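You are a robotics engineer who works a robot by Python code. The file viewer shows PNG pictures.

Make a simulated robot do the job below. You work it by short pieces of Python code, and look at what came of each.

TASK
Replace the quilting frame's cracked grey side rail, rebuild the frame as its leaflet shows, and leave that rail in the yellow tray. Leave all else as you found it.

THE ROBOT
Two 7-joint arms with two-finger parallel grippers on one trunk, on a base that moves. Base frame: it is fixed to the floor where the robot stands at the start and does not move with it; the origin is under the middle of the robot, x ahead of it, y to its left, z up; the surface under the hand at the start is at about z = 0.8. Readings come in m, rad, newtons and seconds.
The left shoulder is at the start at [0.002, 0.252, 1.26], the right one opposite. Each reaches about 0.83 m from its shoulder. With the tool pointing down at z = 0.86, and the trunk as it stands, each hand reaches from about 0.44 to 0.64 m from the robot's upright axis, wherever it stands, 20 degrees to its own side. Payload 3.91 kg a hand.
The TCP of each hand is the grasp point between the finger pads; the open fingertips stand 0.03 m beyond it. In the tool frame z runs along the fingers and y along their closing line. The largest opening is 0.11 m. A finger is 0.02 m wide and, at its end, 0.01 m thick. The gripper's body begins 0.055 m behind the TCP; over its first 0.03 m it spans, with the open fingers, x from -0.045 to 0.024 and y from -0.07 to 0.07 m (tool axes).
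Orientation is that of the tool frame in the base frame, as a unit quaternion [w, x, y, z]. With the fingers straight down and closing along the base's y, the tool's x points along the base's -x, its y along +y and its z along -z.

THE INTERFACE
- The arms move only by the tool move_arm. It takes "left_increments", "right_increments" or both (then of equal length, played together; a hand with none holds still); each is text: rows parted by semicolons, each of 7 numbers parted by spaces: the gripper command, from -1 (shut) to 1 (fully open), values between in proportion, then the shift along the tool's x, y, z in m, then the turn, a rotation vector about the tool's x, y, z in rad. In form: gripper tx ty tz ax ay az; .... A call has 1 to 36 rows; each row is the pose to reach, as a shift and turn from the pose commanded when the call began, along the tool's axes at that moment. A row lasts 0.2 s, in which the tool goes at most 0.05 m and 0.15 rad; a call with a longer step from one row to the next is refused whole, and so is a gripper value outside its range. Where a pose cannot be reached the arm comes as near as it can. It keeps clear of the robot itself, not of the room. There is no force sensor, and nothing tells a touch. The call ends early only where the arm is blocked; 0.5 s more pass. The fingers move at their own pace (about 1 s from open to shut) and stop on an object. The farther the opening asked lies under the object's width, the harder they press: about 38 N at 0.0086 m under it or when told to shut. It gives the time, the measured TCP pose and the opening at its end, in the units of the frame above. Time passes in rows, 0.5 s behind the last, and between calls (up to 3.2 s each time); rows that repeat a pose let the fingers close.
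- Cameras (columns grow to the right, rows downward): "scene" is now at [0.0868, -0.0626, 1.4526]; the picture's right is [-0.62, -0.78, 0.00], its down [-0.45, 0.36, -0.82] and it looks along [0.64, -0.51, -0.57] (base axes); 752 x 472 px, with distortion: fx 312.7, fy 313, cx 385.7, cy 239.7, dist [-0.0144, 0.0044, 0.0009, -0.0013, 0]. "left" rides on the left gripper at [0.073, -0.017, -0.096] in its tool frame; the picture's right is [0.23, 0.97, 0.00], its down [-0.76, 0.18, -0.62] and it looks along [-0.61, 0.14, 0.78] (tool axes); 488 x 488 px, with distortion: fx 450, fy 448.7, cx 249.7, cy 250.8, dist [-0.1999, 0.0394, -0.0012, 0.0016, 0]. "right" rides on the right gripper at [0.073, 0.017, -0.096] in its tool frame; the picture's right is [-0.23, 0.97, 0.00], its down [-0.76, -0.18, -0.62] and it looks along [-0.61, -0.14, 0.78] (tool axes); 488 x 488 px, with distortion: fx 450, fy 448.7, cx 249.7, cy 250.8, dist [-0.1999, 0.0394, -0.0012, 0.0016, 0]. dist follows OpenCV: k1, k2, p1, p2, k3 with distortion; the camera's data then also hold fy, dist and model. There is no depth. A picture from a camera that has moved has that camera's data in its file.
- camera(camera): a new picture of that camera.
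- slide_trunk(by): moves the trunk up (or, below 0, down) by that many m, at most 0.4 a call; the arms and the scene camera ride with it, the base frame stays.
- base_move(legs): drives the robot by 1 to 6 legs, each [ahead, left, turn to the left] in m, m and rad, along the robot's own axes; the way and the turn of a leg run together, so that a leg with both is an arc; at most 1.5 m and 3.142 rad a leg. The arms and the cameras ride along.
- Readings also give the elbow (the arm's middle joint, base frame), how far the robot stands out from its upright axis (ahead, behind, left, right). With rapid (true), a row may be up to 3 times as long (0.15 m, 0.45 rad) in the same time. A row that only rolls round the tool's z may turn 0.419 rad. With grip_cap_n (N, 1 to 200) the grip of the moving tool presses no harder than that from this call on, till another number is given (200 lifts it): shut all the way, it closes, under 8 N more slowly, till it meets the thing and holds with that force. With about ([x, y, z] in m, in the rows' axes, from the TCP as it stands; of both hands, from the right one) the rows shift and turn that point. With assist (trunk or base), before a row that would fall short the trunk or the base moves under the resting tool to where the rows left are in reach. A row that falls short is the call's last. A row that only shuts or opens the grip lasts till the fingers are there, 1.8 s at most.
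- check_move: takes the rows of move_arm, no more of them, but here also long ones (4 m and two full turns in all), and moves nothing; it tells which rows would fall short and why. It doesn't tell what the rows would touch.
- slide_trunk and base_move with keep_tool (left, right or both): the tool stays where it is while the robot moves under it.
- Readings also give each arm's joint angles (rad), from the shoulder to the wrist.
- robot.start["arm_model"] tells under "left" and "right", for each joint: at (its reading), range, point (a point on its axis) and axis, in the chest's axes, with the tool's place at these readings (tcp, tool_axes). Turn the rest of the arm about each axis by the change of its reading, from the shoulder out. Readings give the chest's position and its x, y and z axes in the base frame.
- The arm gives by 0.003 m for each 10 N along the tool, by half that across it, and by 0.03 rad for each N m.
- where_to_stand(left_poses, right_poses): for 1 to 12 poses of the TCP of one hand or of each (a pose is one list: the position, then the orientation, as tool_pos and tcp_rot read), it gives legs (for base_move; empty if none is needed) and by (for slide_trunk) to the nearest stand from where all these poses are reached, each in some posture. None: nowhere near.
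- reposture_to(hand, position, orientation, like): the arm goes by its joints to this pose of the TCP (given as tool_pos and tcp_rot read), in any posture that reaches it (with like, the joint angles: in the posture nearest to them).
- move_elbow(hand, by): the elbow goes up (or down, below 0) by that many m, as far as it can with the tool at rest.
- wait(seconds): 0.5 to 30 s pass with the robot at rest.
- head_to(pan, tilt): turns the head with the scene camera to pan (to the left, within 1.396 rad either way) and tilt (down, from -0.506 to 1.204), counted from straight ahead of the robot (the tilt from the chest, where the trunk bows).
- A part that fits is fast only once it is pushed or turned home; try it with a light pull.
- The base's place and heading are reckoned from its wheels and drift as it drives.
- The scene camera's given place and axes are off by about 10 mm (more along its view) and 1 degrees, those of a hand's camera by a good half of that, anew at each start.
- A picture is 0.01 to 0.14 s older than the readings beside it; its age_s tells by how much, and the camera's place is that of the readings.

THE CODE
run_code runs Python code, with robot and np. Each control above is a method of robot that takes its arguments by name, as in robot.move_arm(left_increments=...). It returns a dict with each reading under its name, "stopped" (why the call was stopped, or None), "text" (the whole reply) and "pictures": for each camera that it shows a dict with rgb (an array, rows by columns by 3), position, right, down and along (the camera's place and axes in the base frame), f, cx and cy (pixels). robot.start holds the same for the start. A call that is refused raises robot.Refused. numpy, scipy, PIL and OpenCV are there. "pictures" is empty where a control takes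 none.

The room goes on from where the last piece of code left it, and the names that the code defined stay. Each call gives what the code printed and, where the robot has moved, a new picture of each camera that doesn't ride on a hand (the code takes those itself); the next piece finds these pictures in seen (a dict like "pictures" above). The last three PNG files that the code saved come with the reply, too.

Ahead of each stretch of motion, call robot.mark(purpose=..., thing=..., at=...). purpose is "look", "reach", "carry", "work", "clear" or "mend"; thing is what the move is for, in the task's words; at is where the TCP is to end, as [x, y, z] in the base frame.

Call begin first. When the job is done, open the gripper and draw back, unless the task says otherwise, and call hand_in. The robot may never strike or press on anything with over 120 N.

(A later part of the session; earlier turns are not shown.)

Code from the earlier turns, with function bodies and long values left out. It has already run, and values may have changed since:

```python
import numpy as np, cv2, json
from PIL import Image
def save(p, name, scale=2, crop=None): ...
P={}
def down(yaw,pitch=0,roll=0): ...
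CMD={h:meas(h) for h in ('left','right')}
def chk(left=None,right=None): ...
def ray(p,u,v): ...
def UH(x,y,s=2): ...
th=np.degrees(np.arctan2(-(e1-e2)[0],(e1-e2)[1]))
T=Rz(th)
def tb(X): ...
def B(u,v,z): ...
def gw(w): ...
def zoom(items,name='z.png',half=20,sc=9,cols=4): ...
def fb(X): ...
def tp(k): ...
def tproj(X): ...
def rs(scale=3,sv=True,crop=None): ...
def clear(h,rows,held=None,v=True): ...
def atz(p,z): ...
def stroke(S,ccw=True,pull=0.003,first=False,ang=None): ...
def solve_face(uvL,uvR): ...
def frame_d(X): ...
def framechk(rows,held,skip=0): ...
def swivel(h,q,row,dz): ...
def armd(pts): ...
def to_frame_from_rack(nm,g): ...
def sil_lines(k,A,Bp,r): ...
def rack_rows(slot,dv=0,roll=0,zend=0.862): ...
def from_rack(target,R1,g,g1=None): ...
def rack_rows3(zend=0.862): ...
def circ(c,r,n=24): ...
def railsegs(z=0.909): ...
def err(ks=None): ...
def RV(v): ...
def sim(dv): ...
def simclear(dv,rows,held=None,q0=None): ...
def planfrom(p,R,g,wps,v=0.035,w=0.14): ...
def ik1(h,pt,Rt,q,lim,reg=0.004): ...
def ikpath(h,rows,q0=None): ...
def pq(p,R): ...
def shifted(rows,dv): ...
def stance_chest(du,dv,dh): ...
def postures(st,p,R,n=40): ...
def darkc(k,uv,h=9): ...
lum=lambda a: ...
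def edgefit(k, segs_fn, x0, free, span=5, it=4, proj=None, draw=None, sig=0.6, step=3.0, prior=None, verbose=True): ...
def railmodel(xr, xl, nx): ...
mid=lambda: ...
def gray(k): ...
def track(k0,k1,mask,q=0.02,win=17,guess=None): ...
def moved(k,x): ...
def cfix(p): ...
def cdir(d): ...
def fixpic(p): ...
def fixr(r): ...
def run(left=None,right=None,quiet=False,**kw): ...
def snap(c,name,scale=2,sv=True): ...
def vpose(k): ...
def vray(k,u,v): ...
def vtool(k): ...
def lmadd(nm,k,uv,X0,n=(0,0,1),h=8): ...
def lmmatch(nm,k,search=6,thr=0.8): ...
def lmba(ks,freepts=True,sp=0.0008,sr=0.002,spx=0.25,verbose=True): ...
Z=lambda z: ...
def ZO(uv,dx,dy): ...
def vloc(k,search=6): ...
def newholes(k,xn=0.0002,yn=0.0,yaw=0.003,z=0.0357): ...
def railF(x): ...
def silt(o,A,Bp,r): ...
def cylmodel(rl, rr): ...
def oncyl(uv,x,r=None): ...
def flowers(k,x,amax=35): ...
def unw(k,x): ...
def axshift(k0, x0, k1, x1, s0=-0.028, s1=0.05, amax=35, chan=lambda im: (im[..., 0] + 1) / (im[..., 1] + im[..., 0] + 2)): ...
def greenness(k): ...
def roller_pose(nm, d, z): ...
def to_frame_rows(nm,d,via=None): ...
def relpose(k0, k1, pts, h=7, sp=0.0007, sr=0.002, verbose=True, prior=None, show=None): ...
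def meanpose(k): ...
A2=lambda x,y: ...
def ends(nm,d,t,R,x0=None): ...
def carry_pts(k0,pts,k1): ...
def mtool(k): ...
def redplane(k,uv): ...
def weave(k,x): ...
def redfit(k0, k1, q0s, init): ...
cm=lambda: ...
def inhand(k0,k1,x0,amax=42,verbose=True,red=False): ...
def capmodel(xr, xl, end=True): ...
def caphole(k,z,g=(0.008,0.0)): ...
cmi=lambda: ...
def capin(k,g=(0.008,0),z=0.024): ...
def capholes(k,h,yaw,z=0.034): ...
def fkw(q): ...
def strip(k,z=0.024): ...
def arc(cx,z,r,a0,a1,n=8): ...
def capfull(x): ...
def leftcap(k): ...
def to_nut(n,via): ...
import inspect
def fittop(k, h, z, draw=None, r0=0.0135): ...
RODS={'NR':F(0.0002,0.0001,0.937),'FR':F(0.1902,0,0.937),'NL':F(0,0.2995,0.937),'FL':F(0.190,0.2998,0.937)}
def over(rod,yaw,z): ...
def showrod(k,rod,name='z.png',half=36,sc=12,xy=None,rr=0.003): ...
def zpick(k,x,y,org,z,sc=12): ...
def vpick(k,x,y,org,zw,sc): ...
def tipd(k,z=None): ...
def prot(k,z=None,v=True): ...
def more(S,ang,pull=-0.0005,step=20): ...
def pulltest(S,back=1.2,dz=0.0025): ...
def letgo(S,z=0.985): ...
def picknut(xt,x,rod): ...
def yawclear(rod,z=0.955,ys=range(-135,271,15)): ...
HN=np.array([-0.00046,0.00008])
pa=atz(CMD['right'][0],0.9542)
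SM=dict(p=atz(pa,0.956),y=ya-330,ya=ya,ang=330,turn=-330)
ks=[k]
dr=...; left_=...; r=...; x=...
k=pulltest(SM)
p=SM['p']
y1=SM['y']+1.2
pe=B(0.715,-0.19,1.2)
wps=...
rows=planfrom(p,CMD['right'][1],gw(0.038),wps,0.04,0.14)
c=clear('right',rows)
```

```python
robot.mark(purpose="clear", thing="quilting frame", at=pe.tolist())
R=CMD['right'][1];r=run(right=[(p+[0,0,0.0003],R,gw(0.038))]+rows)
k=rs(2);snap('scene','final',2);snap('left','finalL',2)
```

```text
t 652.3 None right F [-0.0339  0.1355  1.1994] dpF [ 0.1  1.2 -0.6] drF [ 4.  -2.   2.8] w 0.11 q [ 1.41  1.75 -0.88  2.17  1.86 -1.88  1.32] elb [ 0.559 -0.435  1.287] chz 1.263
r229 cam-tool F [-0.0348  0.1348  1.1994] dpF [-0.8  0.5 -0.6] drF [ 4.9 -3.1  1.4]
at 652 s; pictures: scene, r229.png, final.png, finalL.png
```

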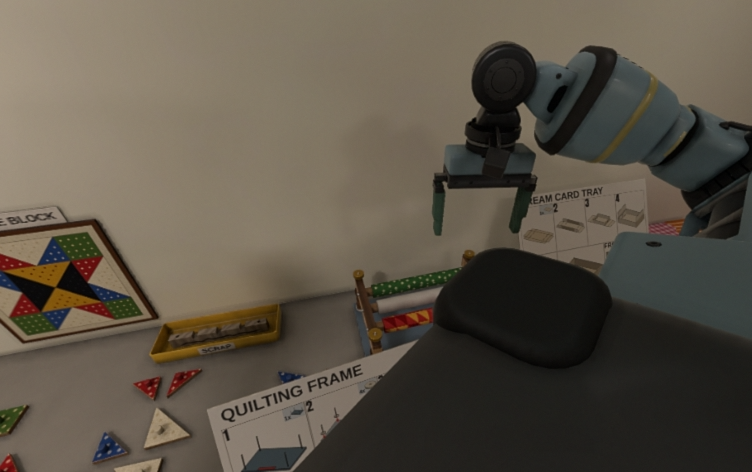

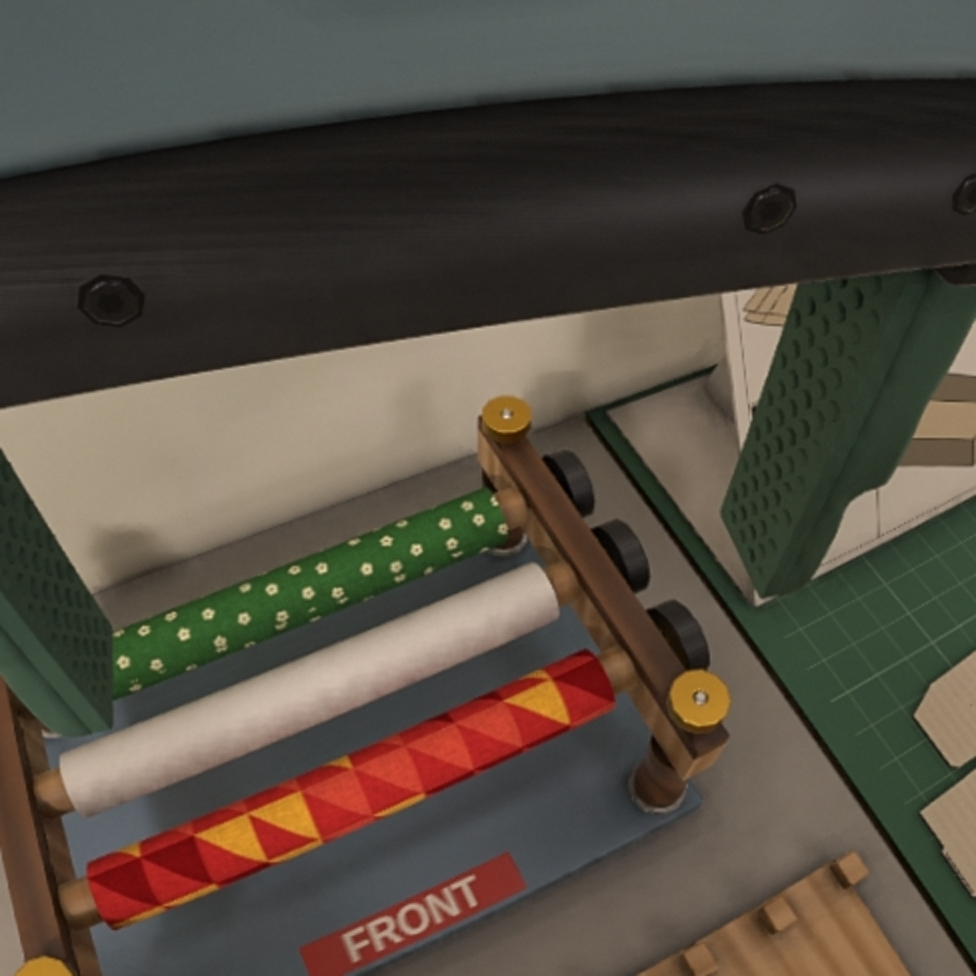

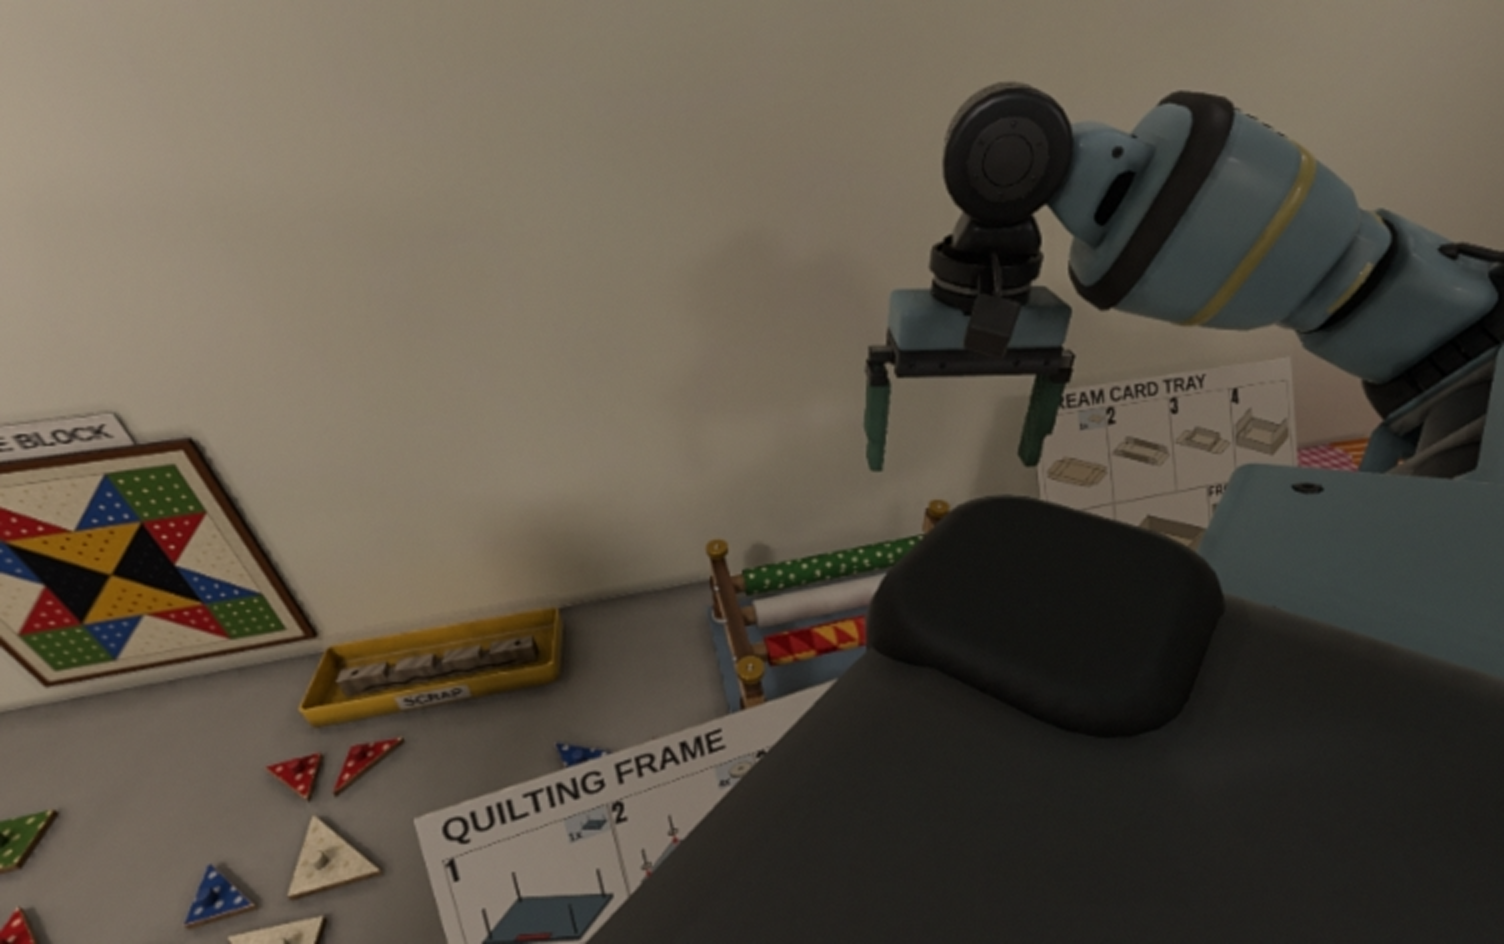

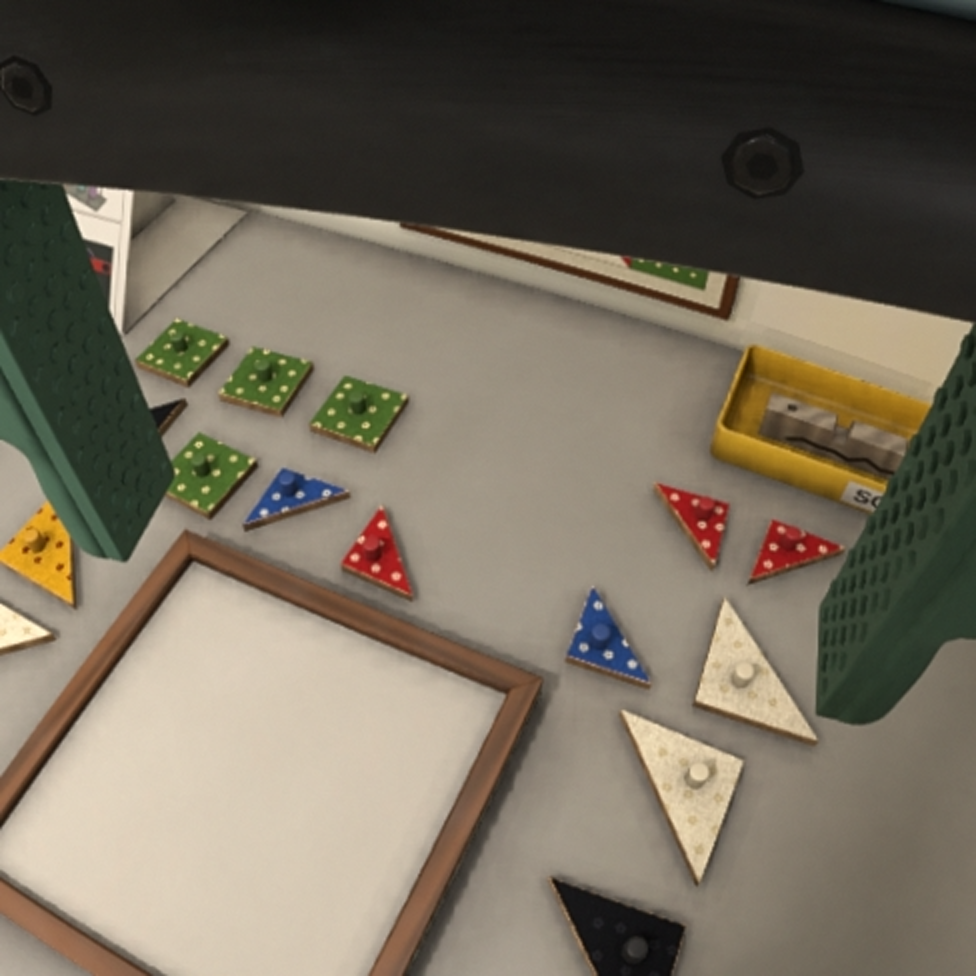

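```python
for nm,uv in (('NR',UH(700,697)),('FR',UH(507,414))):
    o,d=ray(P['r229'],*uv) if 'p'==inspect.getfullargspec(ray).args[0] else ray('r229',*uv);X=o+d*(0.9362-o[2])/d[2];print(nm,tb(X).round(4),fb(X).round(4))
print([k_ for k_ in P if not k_.startswith('r') or not k_[1:].isdigit()])
ims=[np.rot90(P[k_]['rgb'],2) for k_ in ['r1','r2','r3','r4','r5','r6'] if k_ in P]
while len(ims)<6: ims.append(ims[0]*0)
save(np.vstack([np.hstack(ims[:3]),np.hstack(ims[3:6])]),'a.png',1)
```

```text
NR [ 0.7513 -0.3227  0.9362] [-0.0009  0.0007  0.9362]
FR [ 0.9405 -0.3193  0.9362] [ 0.1883 -0.0004  0.9362]
['scene', 'left', 'right', 's1', 'l1', 'l2', 's2', 's3', 's4', 'l4', 's5', 'l5', 's6', 's7', 'l6', 's8', 'l7', 'l8', 'l9', 's9', 's10', 's11', 's12', 's13', 's14', 'final', 'finalL']
at 652 s; pictures: a.png
```

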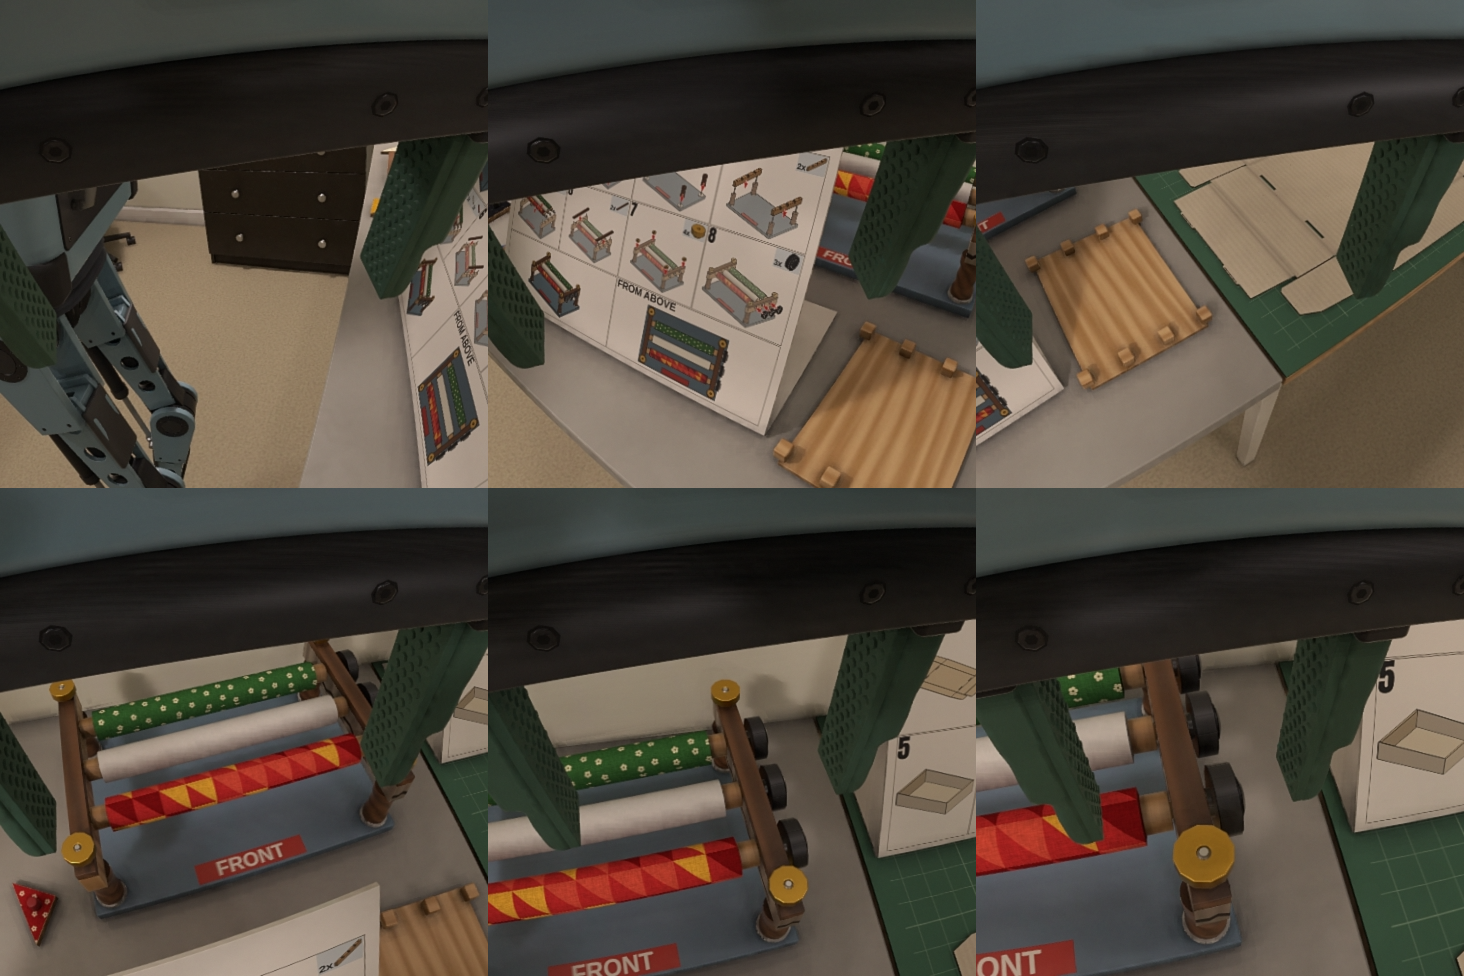

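```python
def Ray(k,uv): return ray(P[k],*uv) if 'p'==inspect.getfullargspec(ray).args[0] else ray(k,*uv)
def topview(k,nr,fr,z,ppm=4000):
    def hit(uv,z): o,d=Ray(k,uv);return o+d*(z-o[2])/d[2]
    A=hit(nr,0.9362);Bq=hit(fr,0.9362);ea=(Bq-A)/np.linalg.norm(Bq-A);eb=np.cross([0,0,1],ea);print(k,'rod gap',np.linalg.norm(Bq-A).round(4))
    aa,bb=np.meshgrid(np.arange(0.21,-0.02,-1/ppm),np.arange(0.05,-0.06,-1/ppm),indexing='ij');X=atz(A,z)+aa[...,None]*ea+bb[...,None]*eb
    t,R=tp(k);uv=tproj((X.reshape(-1,3)-t)@R).reshape(*aa.shape,2).astype(np.float32)
    im=cv2.remap(np.ascontiguousarray(P[k]['rgb']),uv[...,0],uv[...,1],cv2.INTER_CUBIC);im=np.clip((im/255.)**0.6*255,0,255).astype(np.uint8)
    for b in (0,-0.02,-0.04): im[::6,int((0.05-b)*ppm)]=(255,0,255)
    return im
a=topview('r5',(487-(788-488),487-(885-488)),(487-(726-488),487-(690-488)),0.925);b=topview('r229',UH(700,697),UH(507,414),0.925)
Image.fromarray(np.hstack([a,b])).save('a.png')
```

```text
r5 rod gap 0.1888
r229 rod gap 0.1892
at 652 s; pictures: a.png
```

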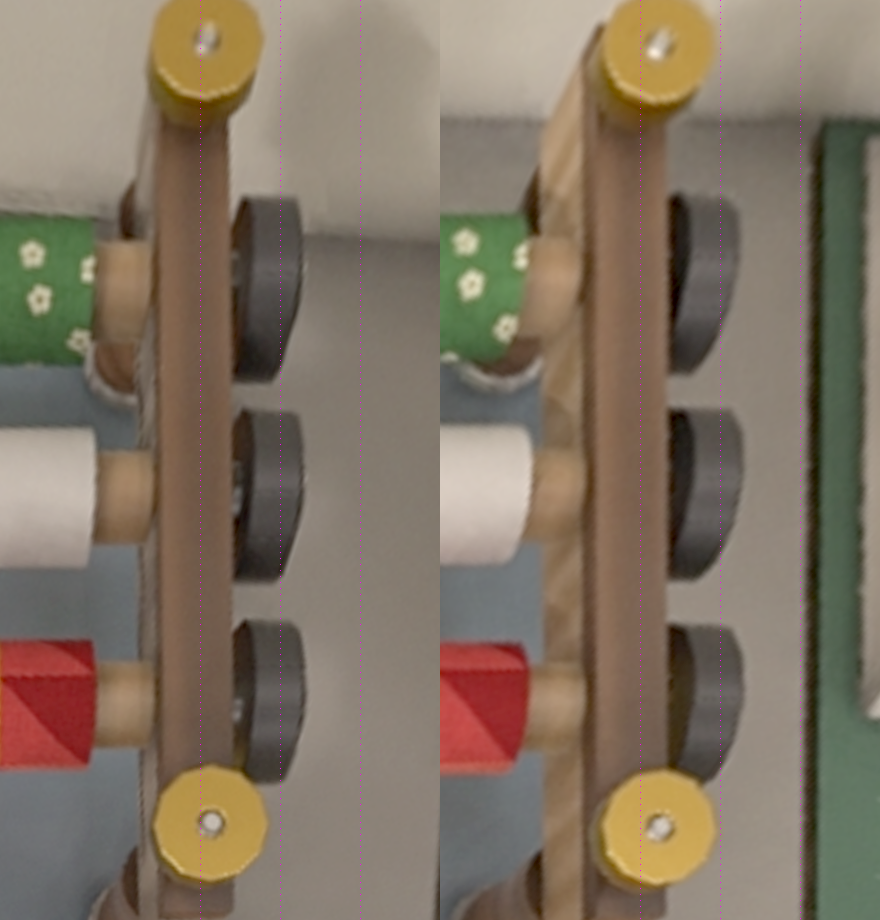

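Request:
hand_in()

```text
Handed in.
```

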